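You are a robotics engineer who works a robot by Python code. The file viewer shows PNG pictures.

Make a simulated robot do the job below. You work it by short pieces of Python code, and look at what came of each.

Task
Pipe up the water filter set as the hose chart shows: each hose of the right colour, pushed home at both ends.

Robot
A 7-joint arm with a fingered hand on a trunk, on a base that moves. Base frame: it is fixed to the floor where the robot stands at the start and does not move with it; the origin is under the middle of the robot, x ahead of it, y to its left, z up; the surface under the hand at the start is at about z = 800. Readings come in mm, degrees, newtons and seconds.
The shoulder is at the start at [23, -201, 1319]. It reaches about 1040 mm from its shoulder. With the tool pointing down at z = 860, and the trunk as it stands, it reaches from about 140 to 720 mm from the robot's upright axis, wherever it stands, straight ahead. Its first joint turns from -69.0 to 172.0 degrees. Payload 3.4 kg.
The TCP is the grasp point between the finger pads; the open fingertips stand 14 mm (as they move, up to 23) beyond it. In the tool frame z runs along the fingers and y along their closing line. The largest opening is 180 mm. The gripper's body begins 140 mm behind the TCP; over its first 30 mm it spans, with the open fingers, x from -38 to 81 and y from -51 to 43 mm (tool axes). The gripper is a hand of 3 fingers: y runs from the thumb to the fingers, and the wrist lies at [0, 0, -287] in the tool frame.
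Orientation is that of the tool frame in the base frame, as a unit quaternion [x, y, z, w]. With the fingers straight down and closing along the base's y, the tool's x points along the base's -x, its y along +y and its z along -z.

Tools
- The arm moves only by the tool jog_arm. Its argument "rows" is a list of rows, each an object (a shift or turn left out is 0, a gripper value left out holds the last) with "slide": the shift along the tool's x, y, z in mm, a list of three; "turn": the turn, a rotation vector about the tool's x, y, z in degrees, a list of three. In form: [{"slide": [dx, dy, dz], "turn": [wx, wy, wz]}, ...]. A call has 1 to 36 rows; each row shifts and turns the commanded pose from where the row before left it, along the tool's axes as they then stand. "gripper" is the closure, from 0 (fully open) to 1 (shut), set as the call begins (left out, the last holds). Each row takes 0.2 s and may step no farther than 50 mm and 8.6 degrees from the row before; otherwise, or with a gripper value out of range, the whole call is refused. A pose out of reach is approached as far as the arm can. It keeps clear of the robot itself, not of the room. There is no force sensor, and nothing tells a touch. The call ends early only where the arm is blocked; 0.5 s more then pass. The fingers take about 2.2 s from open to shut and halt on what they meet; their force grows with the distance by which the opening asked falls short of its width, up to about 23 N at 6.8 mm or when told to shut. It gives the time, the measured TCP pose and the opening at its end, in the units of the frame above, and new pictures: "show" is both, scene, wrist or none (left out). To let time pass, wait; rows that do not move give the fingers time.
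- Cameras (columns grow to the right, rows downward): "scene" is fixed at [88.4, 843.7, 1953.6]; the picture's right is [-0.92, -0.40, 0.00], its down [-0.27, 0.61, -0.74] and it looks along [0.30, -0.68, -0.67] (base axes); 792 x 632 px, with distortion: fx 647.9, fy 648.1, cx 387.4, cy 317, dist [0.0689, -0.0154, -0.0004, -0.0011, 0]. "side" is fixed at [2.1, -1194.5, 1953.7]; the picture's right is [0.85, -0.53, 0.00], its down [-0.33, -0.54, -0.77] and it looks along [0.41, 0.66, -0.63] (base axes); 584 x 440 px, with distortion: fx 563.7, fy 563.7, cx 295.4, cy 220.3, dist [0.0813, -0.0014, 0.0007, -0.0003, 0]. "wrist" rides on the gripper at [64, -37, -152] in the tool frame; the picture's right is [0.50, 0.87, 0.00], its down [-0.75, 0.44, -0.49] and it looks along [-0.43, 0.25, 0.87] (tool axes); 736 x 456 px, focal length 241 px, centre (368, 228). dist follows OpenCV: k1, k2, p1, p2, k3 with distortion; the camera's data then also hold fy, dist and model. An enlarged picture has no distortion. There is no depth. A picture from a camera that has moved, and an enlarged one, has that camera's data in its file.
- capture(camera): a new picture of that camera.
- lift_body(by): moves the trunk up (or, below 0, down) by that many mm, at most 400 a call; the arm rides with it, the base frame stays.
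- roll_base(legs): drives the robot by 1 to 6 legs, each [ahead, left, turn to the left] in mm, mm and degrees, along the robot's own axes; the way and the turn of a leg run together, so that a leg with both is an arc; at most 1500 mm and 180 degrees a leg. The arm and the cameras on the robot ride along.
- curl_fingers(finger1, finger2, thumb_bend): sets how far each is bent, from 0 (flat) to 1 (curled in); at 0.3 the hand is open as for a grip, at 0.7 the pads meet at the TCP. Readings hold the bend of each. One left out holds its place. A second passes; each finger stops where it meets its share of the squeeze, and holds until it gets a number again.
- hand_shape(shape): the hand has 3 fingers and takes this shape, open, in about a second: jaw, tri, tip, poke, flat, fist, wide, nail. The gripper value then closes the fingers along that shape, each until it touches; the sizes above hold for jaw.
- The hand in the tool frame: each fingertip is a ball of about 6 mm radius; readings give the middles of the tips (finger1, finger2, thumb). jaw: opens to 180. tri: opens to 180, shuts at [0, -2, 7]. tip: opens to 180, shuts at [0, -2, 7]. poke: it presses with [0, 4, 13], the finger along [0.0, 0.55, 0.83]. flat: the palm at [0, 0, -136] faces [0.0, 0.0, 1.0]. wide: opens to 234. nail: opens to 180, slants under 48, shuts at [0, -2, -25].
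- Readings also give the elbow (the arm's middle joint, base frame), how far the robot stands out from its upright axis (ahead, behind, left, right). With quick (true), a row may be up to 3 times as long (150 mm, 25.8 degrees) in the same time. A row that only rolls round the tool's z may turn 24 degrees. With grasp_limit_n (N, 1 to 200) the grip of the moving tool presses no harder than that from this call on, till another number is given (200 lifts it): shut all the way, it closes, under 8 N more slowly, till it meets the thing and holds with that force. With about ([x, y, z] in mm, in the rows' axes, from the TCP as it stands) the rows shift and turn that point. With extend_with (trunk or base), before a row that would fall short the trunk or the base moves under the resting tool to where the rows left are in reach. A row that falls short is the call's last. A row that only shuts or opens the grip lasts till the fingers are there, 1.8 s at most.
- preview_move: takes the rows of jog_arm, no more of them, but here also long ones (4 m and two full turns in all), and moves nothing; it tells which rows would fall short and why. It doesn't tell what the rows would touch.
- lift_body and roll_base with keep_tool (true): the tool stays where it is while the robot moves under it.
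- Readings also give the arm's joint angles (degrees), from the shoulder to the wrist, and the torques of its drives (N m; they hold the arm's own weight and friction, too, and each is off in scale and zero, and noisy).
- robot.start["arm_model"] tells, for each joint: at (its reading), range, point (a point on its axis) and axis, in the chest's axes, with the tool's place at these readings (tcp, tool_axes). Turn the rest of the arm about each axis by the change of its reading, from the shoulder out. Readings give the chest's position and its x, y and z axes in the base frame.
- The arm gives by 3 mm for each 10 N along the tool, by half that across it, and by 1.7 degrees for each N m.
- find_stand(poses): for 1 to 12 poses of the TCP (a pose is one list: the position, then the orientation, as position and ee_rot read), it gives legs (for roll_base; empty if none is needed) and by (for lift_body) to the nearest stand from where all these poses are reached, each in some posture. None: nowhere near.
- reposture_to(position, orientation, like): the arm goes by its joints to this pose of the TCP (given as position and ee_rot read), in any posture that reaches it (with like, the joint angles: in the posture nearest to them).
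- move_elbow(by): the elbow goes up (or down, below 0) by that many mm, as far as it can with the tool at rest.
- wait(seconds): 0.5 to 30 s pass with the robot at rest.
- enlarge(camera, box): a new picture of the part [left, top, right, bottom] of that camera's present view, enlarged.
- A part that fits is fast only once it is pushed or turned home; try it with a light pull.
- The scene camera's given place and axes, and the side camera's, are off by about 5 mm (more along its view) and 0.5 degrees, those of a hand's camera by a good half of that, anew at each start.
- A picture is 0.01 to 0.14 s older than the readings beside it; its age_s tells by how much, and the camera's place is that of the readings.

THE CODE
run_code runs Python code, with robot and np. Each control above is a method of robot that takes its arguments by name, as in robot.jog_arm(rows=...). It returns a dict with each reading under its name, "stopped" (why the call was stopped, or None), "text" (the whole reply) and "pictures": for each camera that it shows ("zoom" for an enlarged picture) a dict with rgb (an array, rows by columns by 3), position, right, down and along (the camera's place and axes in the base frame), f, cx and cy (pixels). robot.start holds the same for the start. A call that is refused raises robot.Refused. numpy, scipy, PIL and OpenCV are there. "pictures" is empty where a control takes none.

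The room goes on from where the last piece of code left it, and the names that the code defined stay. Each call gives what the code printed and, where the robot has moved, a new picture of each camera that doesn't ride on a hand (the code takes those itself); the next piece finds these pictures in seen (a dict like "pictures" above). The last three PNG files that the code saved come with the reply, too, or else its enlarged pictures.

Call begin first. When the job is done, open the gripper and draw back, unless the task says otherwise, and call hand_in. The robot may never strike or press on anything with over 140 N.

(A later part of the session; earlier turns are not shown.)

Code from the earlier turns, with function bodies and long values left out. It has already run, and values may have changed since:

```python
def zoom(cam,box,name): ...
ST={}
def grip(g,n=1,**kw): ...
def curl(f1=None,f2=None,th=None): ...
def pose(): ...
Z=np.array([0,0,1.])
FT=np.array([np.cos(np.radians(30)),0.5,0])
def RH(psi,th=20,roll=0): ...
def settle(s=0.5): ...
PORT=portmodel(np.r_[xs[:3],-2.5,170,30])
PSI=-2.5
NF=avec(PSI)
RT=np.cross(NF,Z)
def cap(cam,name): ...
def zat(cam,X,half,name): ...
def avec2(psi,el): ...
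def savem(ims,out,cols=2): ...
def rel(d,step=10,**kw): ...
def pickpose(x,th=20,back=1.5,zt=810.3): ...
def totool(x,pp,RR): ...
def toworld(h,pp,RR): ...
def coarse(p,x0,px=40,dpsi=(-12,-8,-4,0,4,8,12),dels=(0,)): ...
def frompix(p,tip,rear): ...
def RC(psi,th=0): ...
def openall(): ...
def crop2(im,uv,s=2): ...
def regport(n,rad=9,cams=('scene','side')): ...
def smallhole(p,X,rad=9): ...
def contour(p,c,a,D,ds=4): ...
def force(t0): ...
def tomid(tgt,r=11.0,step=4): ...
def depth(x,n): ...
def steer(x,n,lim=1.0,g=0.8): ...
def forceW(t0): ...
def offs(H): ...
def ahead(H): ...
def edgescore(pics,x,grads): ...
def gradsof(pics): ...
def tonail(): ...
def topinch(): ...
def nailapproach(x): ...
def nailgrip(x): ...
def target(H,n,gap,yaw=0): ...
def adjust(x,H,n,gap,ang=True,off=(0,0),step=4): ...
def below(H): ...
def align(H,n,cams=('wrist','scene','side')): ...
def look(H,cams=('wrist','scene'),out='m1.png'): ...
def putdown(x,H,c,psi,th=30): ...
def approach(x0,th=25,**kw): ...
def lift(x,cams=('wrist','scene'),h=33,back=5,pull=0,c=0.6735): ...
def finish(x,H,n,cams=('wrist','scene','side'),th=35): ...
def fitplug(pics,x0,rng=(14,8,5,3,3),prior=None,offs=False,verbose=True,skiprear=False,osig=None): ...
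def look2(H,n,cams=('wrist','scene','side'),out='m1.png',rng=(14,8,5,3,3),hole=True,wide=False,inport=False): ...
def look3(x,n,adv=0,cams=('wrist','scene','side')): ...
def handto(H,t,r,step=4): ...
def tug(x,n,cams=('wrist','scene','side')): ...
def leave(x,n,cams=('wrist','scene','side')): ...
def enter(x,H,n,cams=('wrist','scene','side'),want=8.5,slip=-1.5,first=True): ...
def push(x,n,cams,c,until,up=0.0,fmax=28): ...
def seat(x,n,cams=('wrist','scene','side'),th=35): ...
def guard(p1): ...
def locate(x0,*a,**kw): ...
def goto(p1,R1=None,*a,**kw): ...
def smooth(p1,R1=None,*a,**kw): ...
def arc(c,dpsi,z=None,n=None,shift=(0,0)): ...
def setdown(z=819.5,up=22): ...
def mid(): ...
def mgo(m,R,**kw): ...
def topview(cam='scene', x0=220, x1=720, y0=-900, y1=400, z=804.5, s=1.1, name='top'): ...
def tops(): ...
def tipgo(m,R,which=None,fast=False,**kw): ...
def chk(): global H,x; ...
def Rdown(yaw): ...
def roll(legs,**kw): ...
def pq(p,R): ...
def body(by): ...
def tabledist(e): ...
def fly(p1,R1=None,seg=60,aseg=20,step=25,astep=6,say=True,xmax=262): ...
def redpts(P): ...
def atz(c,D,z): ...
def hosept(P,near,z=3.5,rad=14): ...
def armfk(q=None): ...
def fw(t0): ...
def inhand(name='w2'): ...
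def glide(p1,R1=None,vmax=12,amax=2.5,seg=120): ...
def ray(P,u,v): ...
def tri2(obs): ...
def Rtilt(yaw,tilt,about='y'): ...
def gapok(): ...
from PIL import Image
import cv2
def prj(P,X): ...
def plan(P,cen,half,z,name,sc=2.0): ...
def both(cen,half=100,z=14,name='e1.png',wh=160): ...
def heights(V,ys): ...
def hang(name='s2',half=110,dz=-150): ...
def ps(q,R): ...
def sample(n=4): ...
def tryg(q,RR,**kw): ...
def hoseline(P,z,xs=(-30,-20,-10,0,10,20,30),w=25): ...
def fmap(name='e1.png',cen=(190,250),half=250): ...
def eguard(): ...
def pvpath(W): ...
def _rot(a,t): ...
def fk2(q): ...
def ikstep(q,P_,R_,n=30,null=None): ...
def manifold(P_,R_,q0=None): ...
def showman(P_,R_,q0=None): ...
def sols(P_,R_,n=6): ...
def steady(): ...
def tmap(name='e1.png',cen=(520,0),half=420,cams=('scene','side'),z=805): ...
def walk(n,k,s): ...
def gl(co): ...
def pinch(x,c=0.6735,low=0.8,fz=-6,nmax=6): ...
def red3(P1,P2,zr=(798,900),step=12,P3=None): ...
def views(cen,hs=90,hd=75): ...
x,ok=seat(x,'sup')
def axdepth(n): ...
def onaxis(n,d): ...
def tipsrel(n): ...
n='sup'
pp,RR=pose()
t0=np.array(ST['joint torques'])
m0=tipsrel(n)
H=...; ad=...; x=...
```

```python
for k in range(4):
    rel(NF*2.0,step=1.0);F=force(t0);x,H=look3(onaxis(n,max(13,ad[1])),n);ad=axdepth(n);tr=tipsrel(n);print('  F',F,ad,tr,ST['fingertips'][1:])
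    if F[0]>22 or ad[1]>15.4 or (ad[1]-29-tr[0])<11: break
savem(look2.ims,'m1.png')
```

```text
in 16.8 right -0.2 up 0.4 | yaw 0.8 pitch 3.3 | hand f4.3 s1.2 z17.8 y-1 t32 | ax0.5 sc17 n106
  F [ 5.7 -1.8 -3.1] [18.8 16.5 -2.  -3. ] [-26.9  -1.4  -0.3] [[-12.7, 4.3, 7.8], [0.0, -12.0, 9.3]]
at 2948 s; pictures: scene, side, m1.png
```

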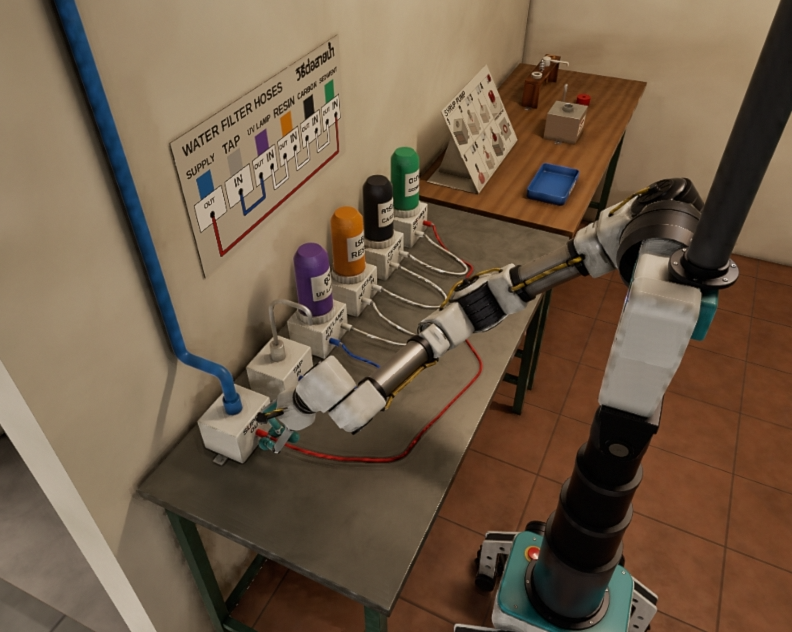

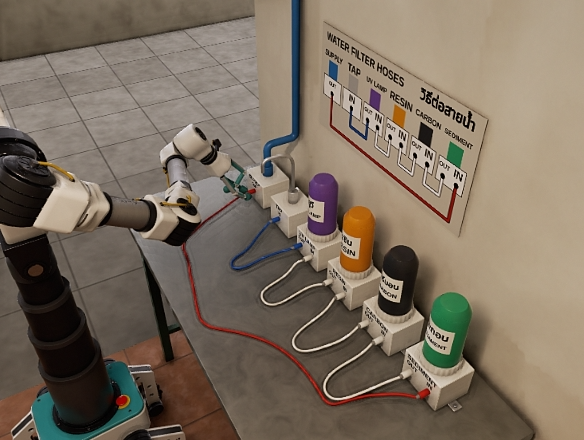

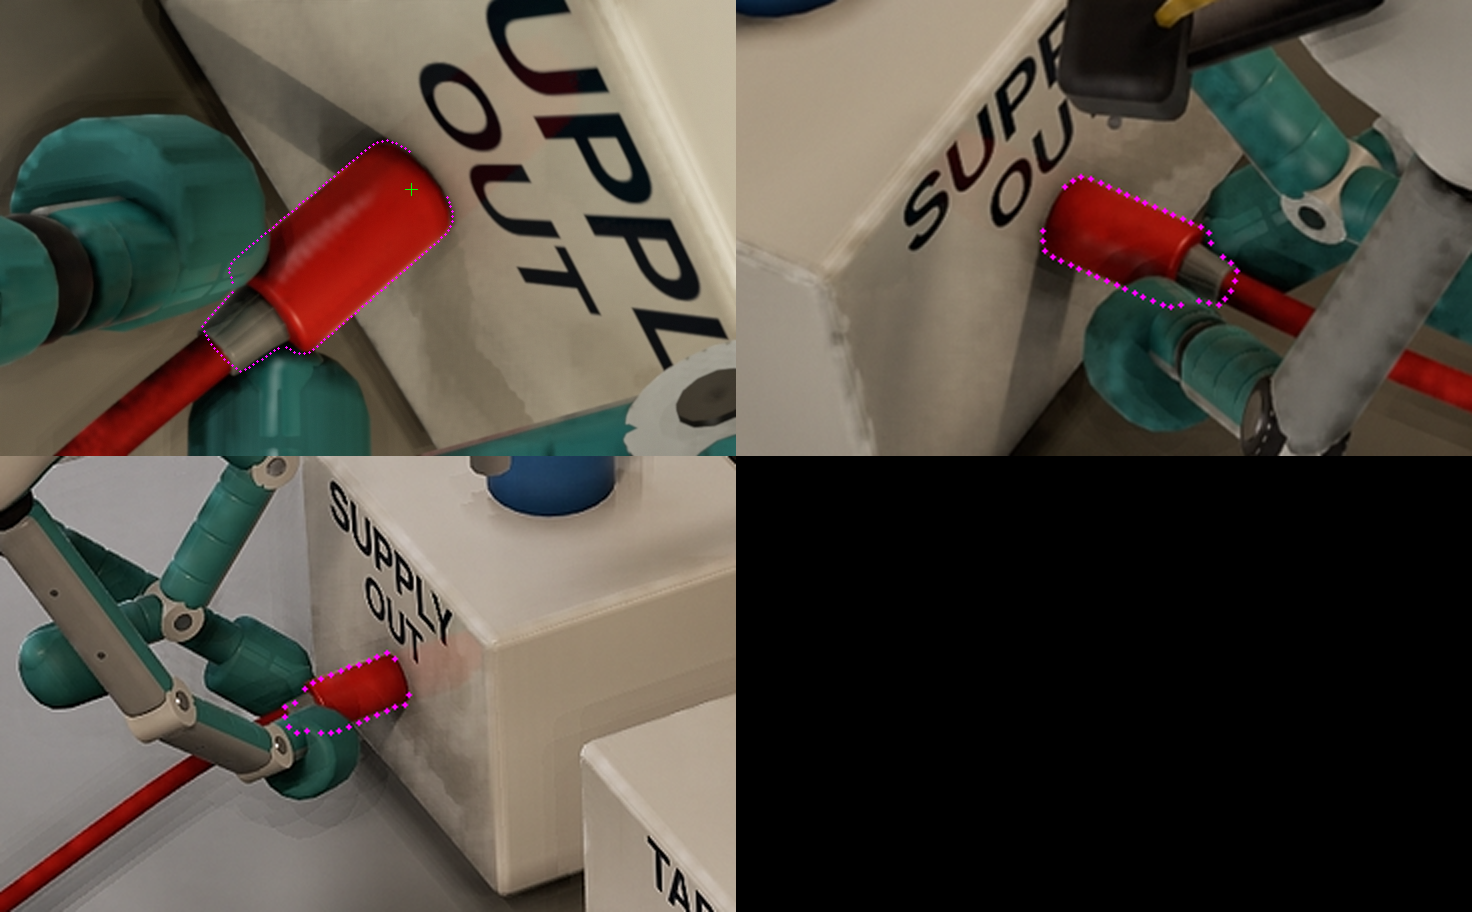

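```python
rel(NF*2.0,step=1.0);print(force(t0))
rel(-NF*5,step=3);curl(None,0.635,0.635);x,H=look3(onaxis(n,16.5),n);print(axdepth(n))
x=leave(onaxis(n,16.5),n);print(depth(x,n),axdepth(n))
```

```text
[11.2 -1.7 -1.7]
in 16.7 right 0.0 up -0.2 | yaw -0.0 pitch -0.1 | hand f4.8 s0.5 z15.2 y0 t35 | ax0.0 sc22 n128
[22.  16.5  0.   0. ]
in 16.7 right 0.0 up -0.2 | yaw -0.1 pitch -0.2 | hand f4.8 s0.5 z15.2 y0 t36 | ax0.0 sc22 n127
in 16.9 right -0.3 up 0.4 | yaw 1.0 pitch 1.7 | hand f-0.7 s0.3 z11.2 y-1 t34 | ax0.0 sc17 n92
  pull [-4.7  0.8  0. ]
in 18.2 right 1.0 up -1.4 | yaw 1.4 pitch 2.7 | hand f8.6 s1.5 z89.4 y-2 t33 | ax0.0 sc21 n132 LOST?
18.24341069525276 [23.2 16.5  2.  -1.5]
at 2958 s; pictures: scene, side, m1.png
```

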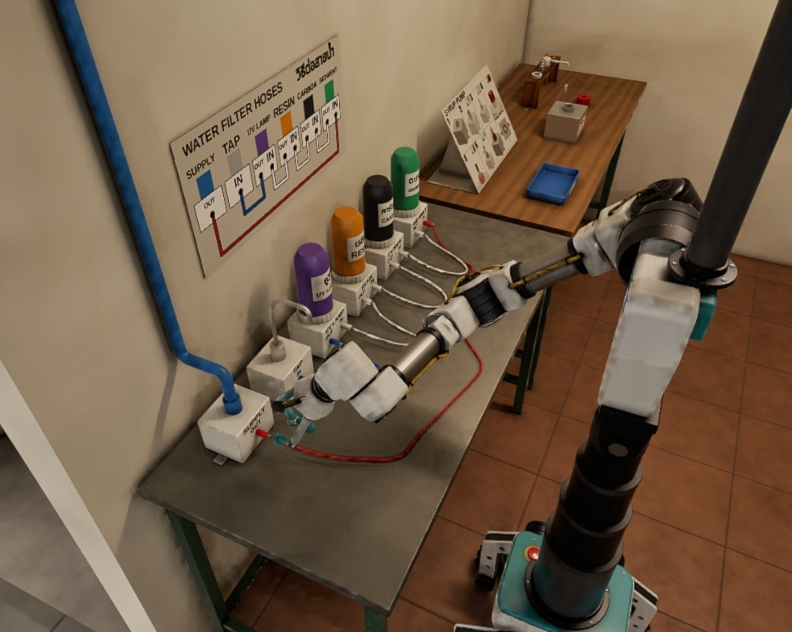

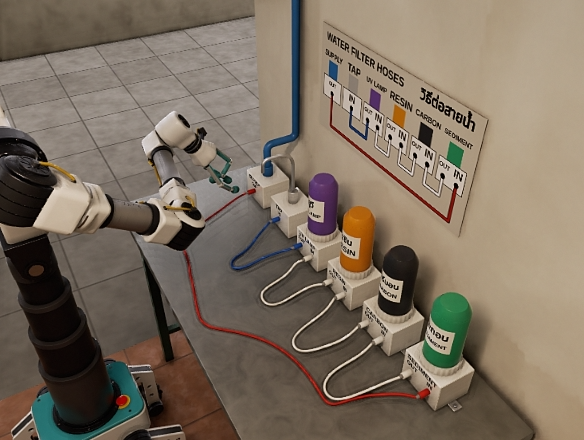

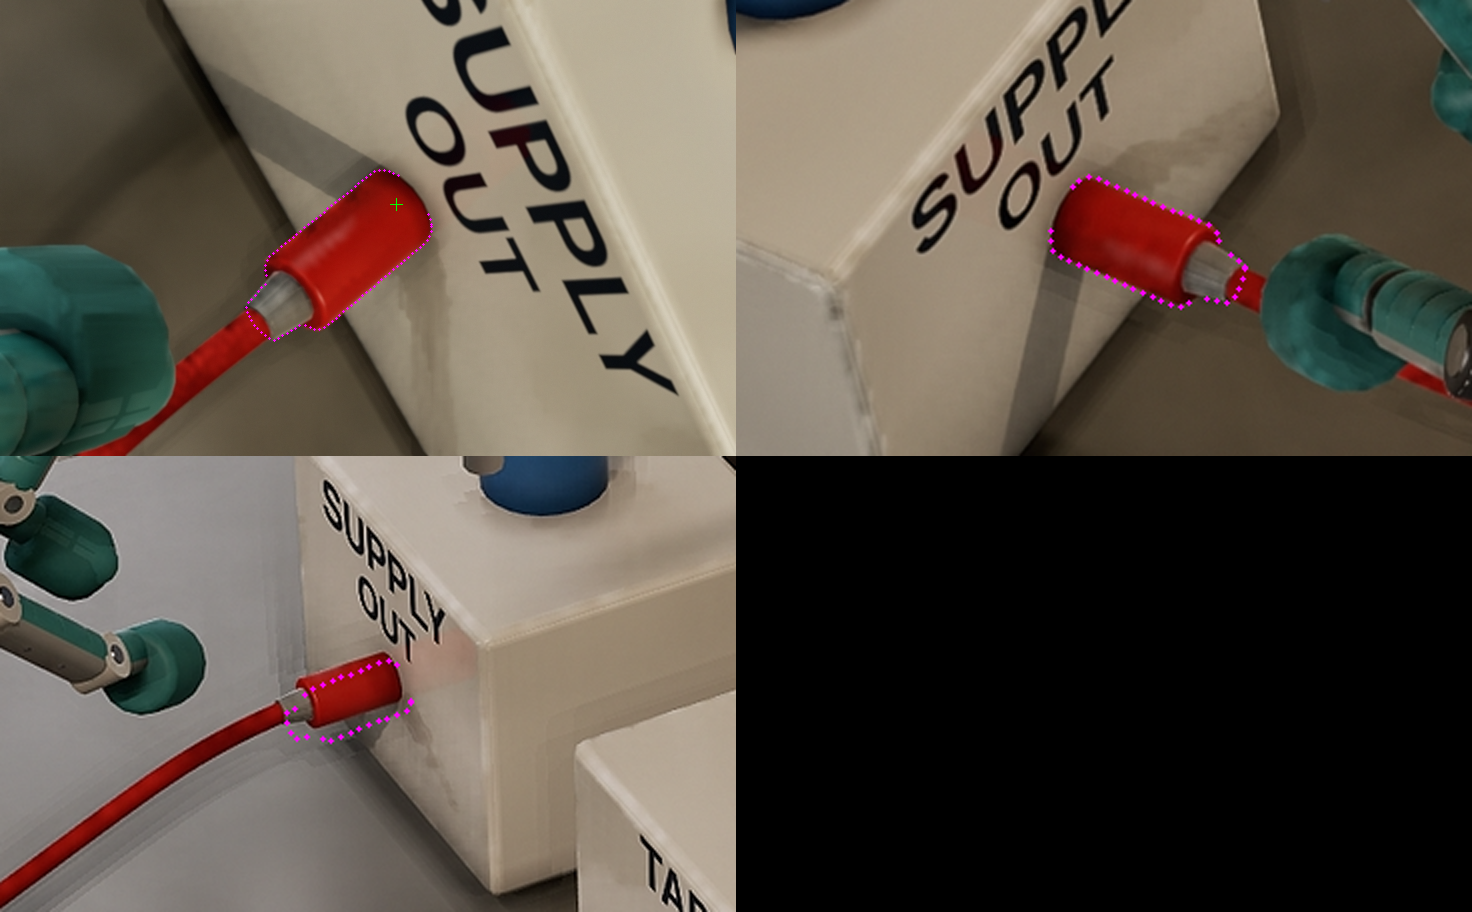

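```python
glide([540,150,950.],RH(PSI,25),vmax=12)
ims=[]
def shot(cen):
    P=zat('wrist',np.array(cen,float),95,'t');return P['rgb']
ims.append(shot(PORT['sup']-NF*15))
for yy,cen in((-20,PORT['tap']),(-180,(PORT['uvo']+PORT['uvi'])/2),(-350,(PORT['ro']+PORT['ri'])/2),(-520,(PORT['co']+PORT['ci'])/2),(-690,(PORT['so']+PORT['si'])/2)):
    glide([535+0.0437*yy,yy-25,940.],RH(PSI,22),vmax=16);settle();ims.append(shot(cen-NF*15))
Image.fromarray(np.vstack([np.hstack(ims[0:2]),np.hstack(ims[2:4]),np.hstack(ims[4:6])])).save('m1.png')
zoom('scene',[160,25,360,285],'chart')
```

```text
[539. 151. 950.] elbow [ 318. -167. 1072.] 270 [  48.   -0.  -72.  102.   22. -109.  140.] gap 71.0
[533. -45. 938.] elbow [ 274. -337. 1063.] 261 [  41.   25.  -62.  122.   30. -108.  133.] gap 71.0
[ 528. -203.  941.] elbow [ 196. -467. 1102.] 307 [ 34.  47. -50. 131.  37. -98. 123.] gap 71.0
[ 520. -375.  939.] elbow [ 102. -561. 1206.] 432 [ 21.  72. -36. 128.  50. -75. 112.] gap 71.0
[ 512. -547.  939.] elbow [  53. -586. 1317.] 553 [ 12.  90. -33. 113.  69. -52.  93.] gap 71.0
[ 504. -716.  939.] elbow [  60. -584. 1306.] 540 [ 15.  88. -30.  85.  90. -53.  59.] gap 71.0
at 2986 s; pictures: scene, side, m1.png, chart.png
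```

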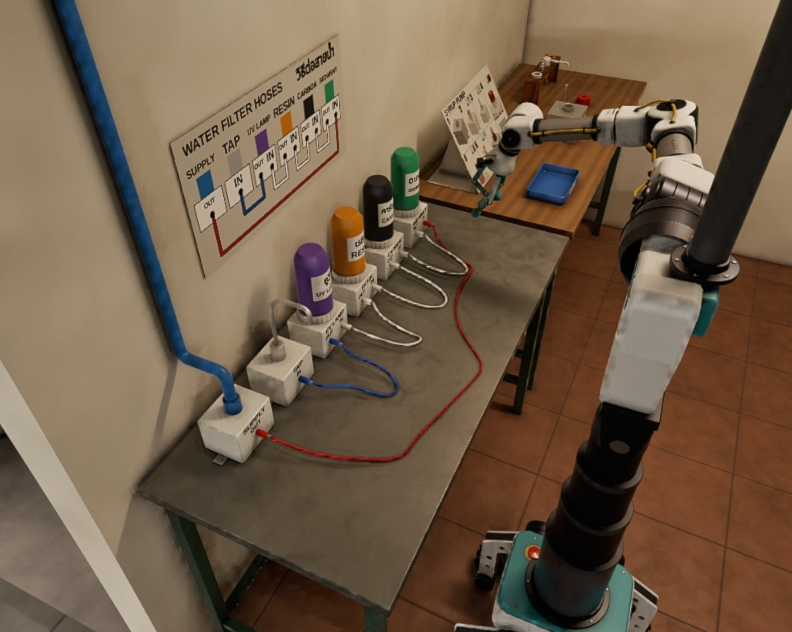

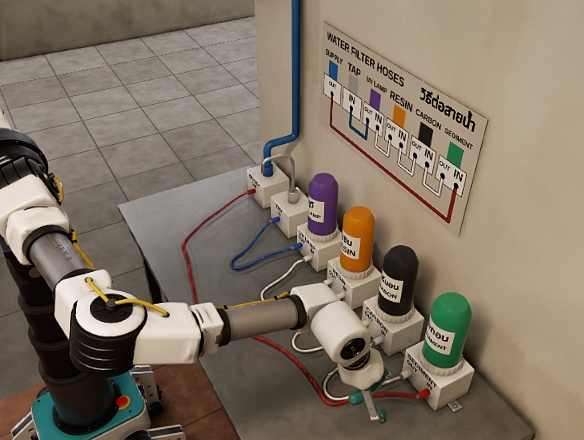

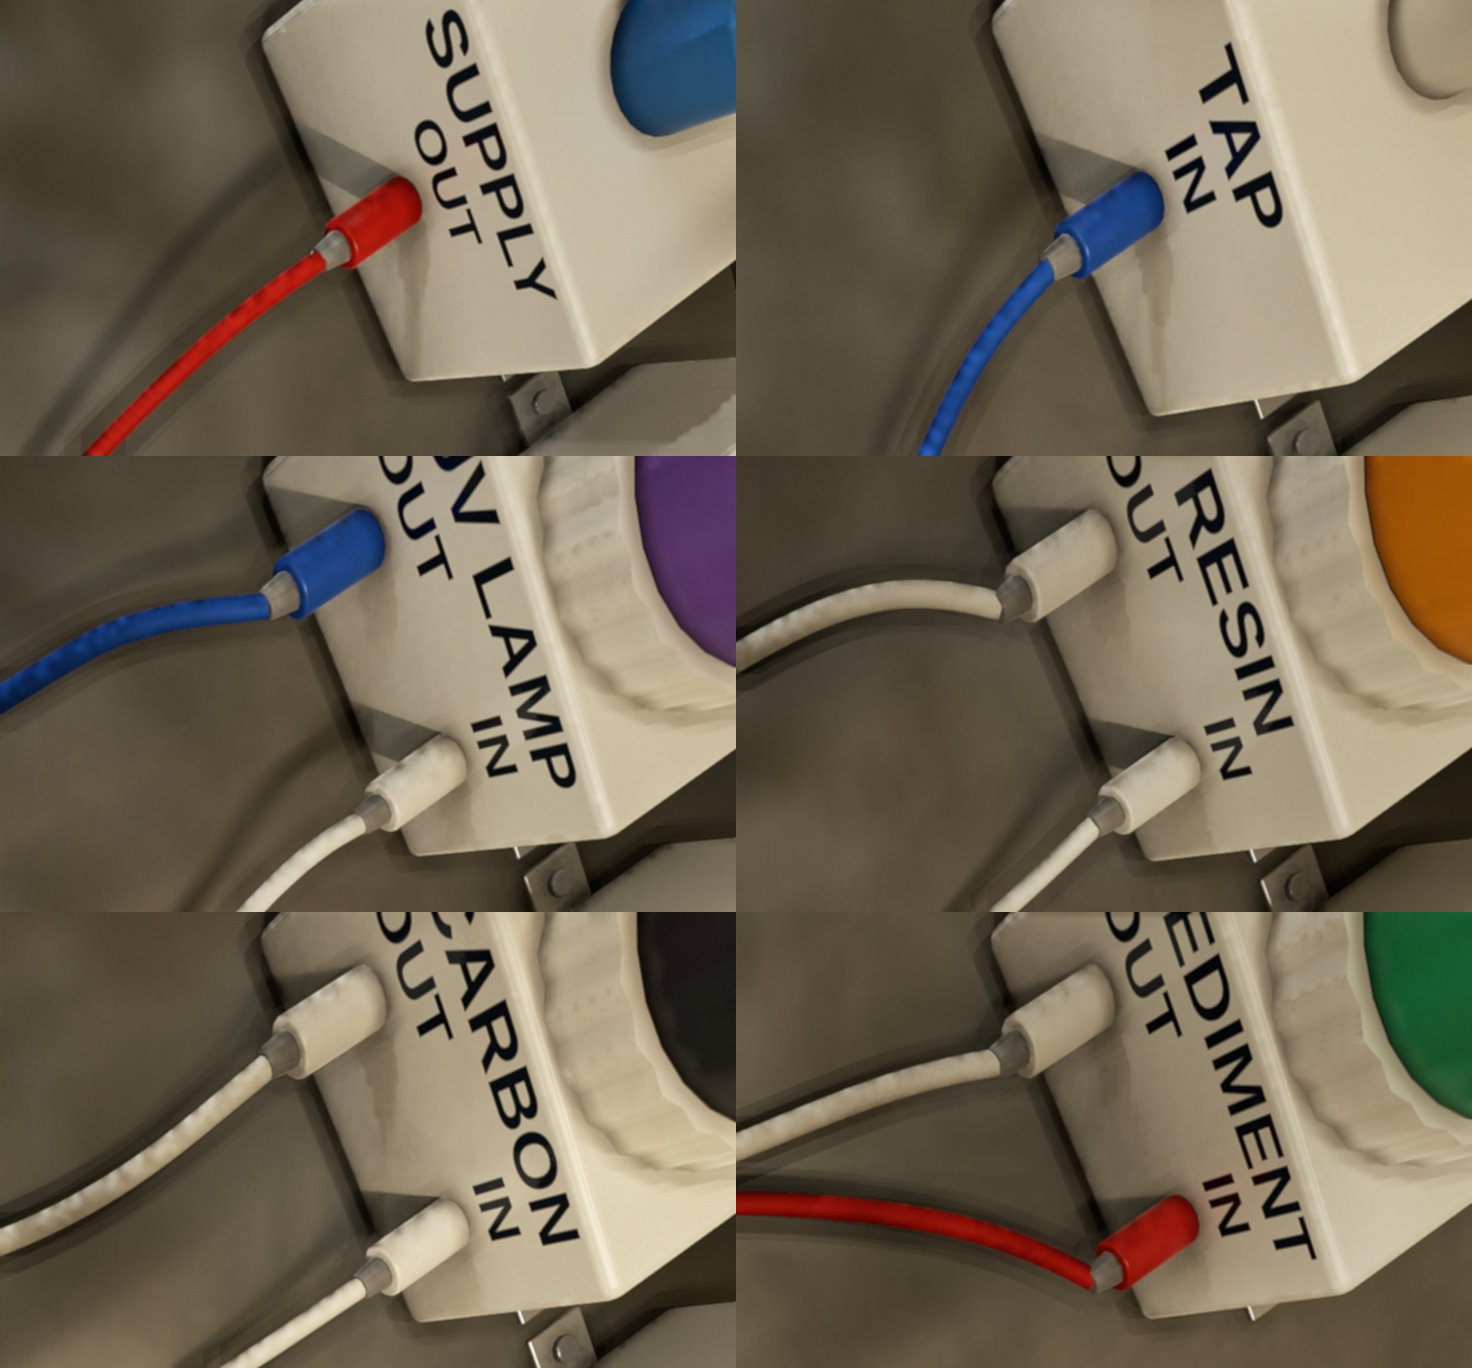

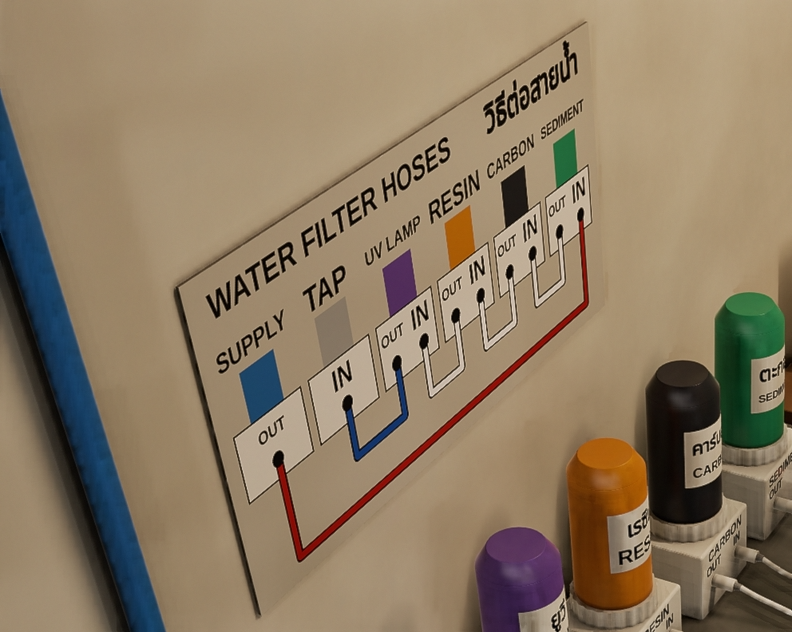

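```python
glide([430,-620,1060.],RH(PSI,15),vmax=12)
openall(); grip(0.0); settle(5.0); print(ST['finger_gap'],ST['position'])
a=robot.start['pictures']['scene']['rgb']; b=cap('scene','fin')['rgb']
Image.fromarray(np.hstack([a,b])).save('m2.png')
ims=[]
for cen in (PORT['sup'],PORT['tap'],(PORT['uvo']+PORT['uvi'])/2,(PORT['ro']+PORT['ri'])/2,(PORT['co']+PORT['ci'])/2,(PORT['so']+PORT['si'])/2):
    ims.append(cv2.resize(zat('scene',cen-NF*15,42,'t')['rgb'],(500,400)))
Image.fromarray(np.vstack([np.hstack(ims[:3]),np.hstack(ims[3:])])).save('m1.png')
```

```text
[ 431. -622. 1059.] elbow [   8. -566. 1462.] 705 [ 18. 113. -35. 112. 102. -53.  73.] gap 71.0
179.7 [431.3, -621.8, 1058.8]
at 3003 s; pictures: scene, side, fin.png, m2.png, m1.png
```

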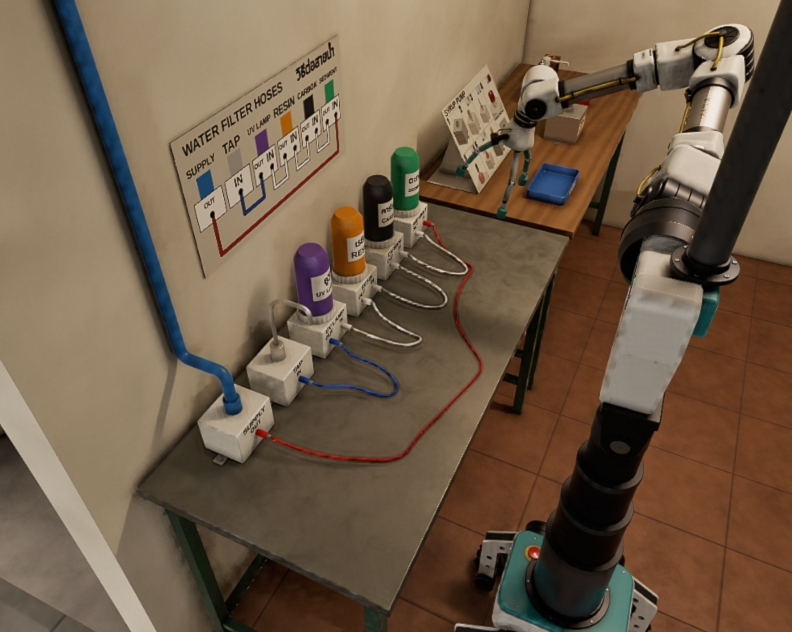

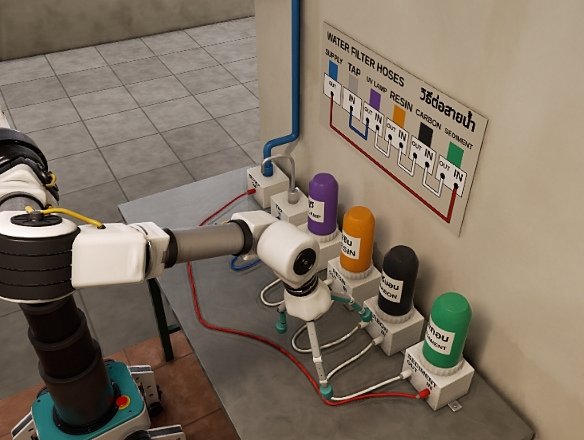

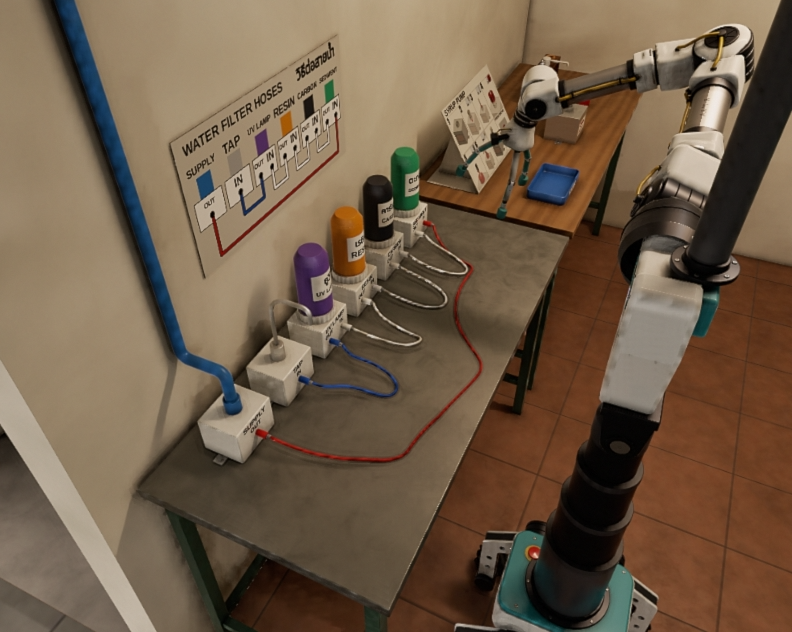

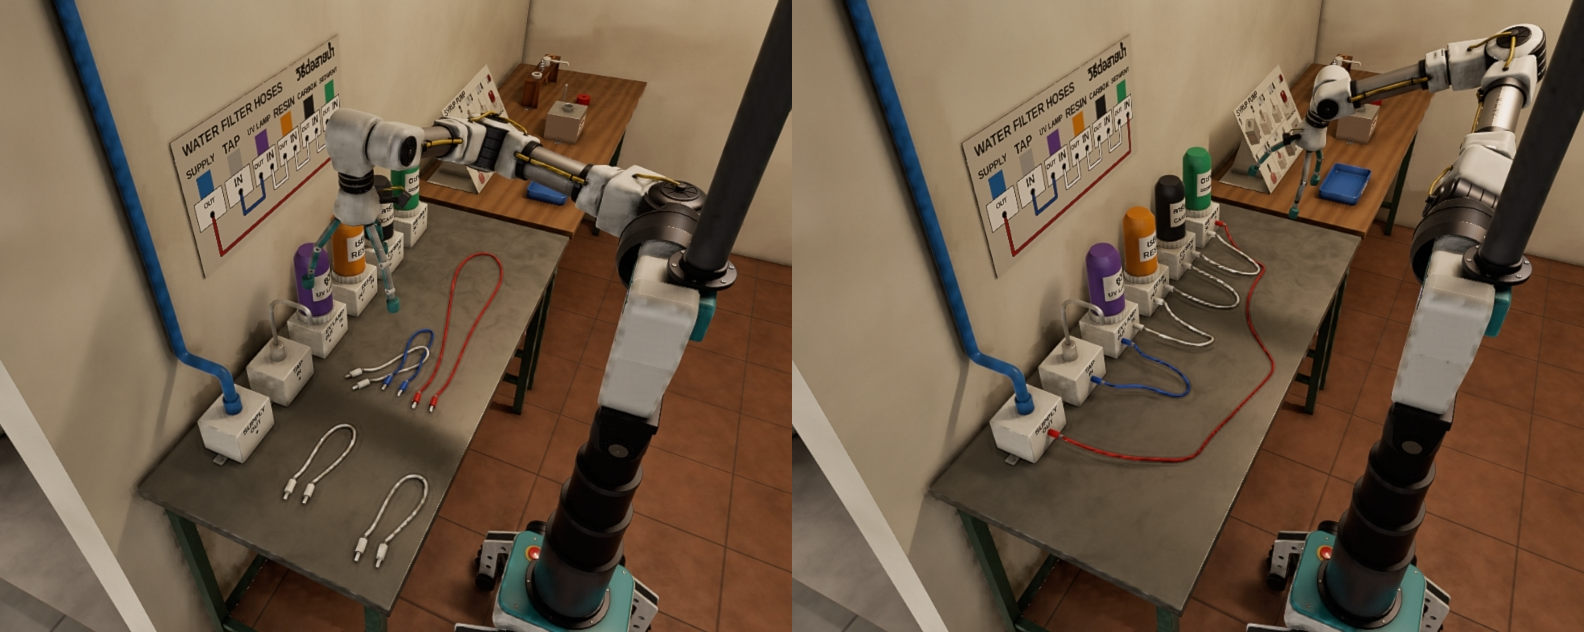

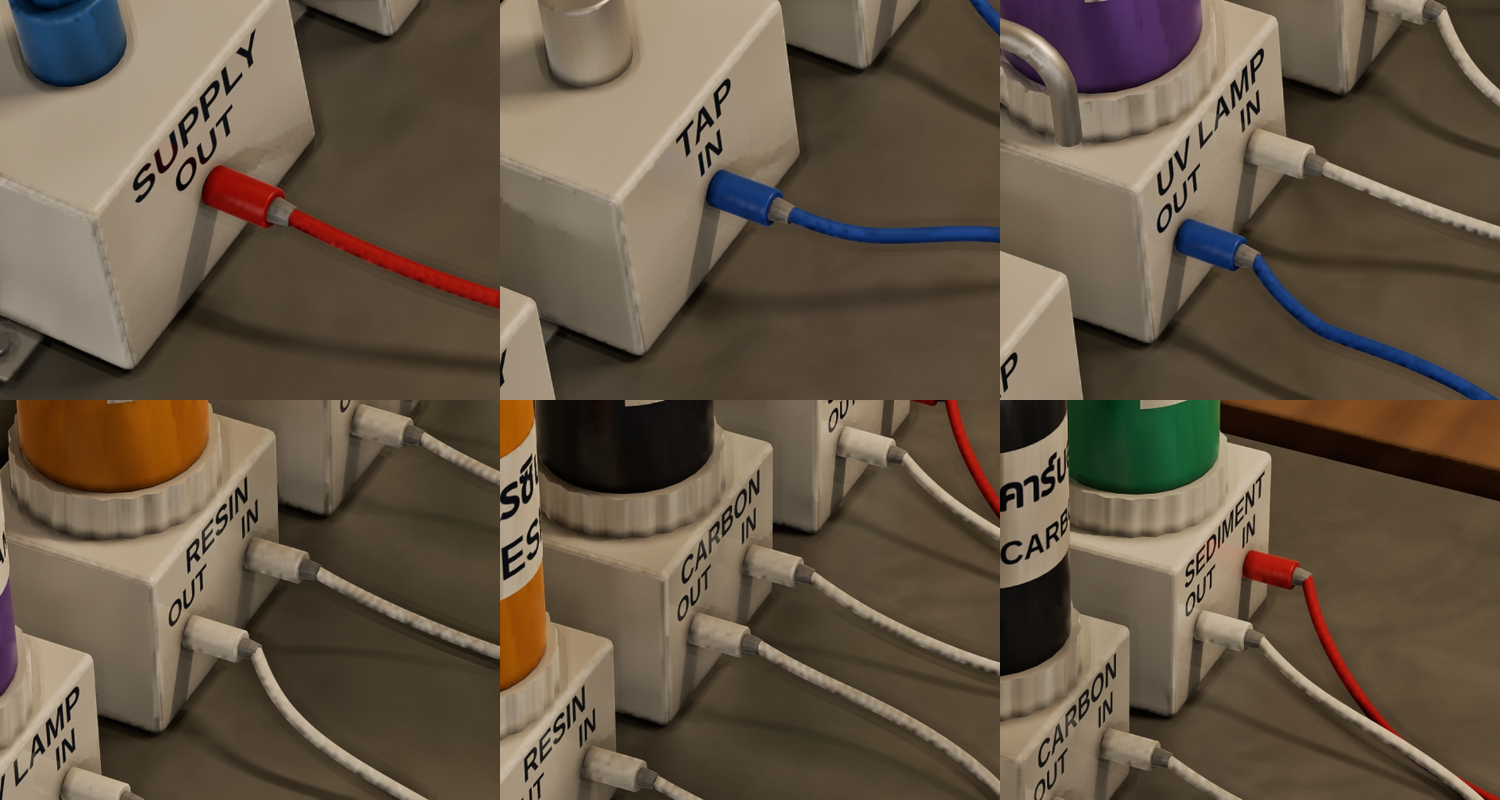

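Request:
hand_in()

```text
Handed in.
```

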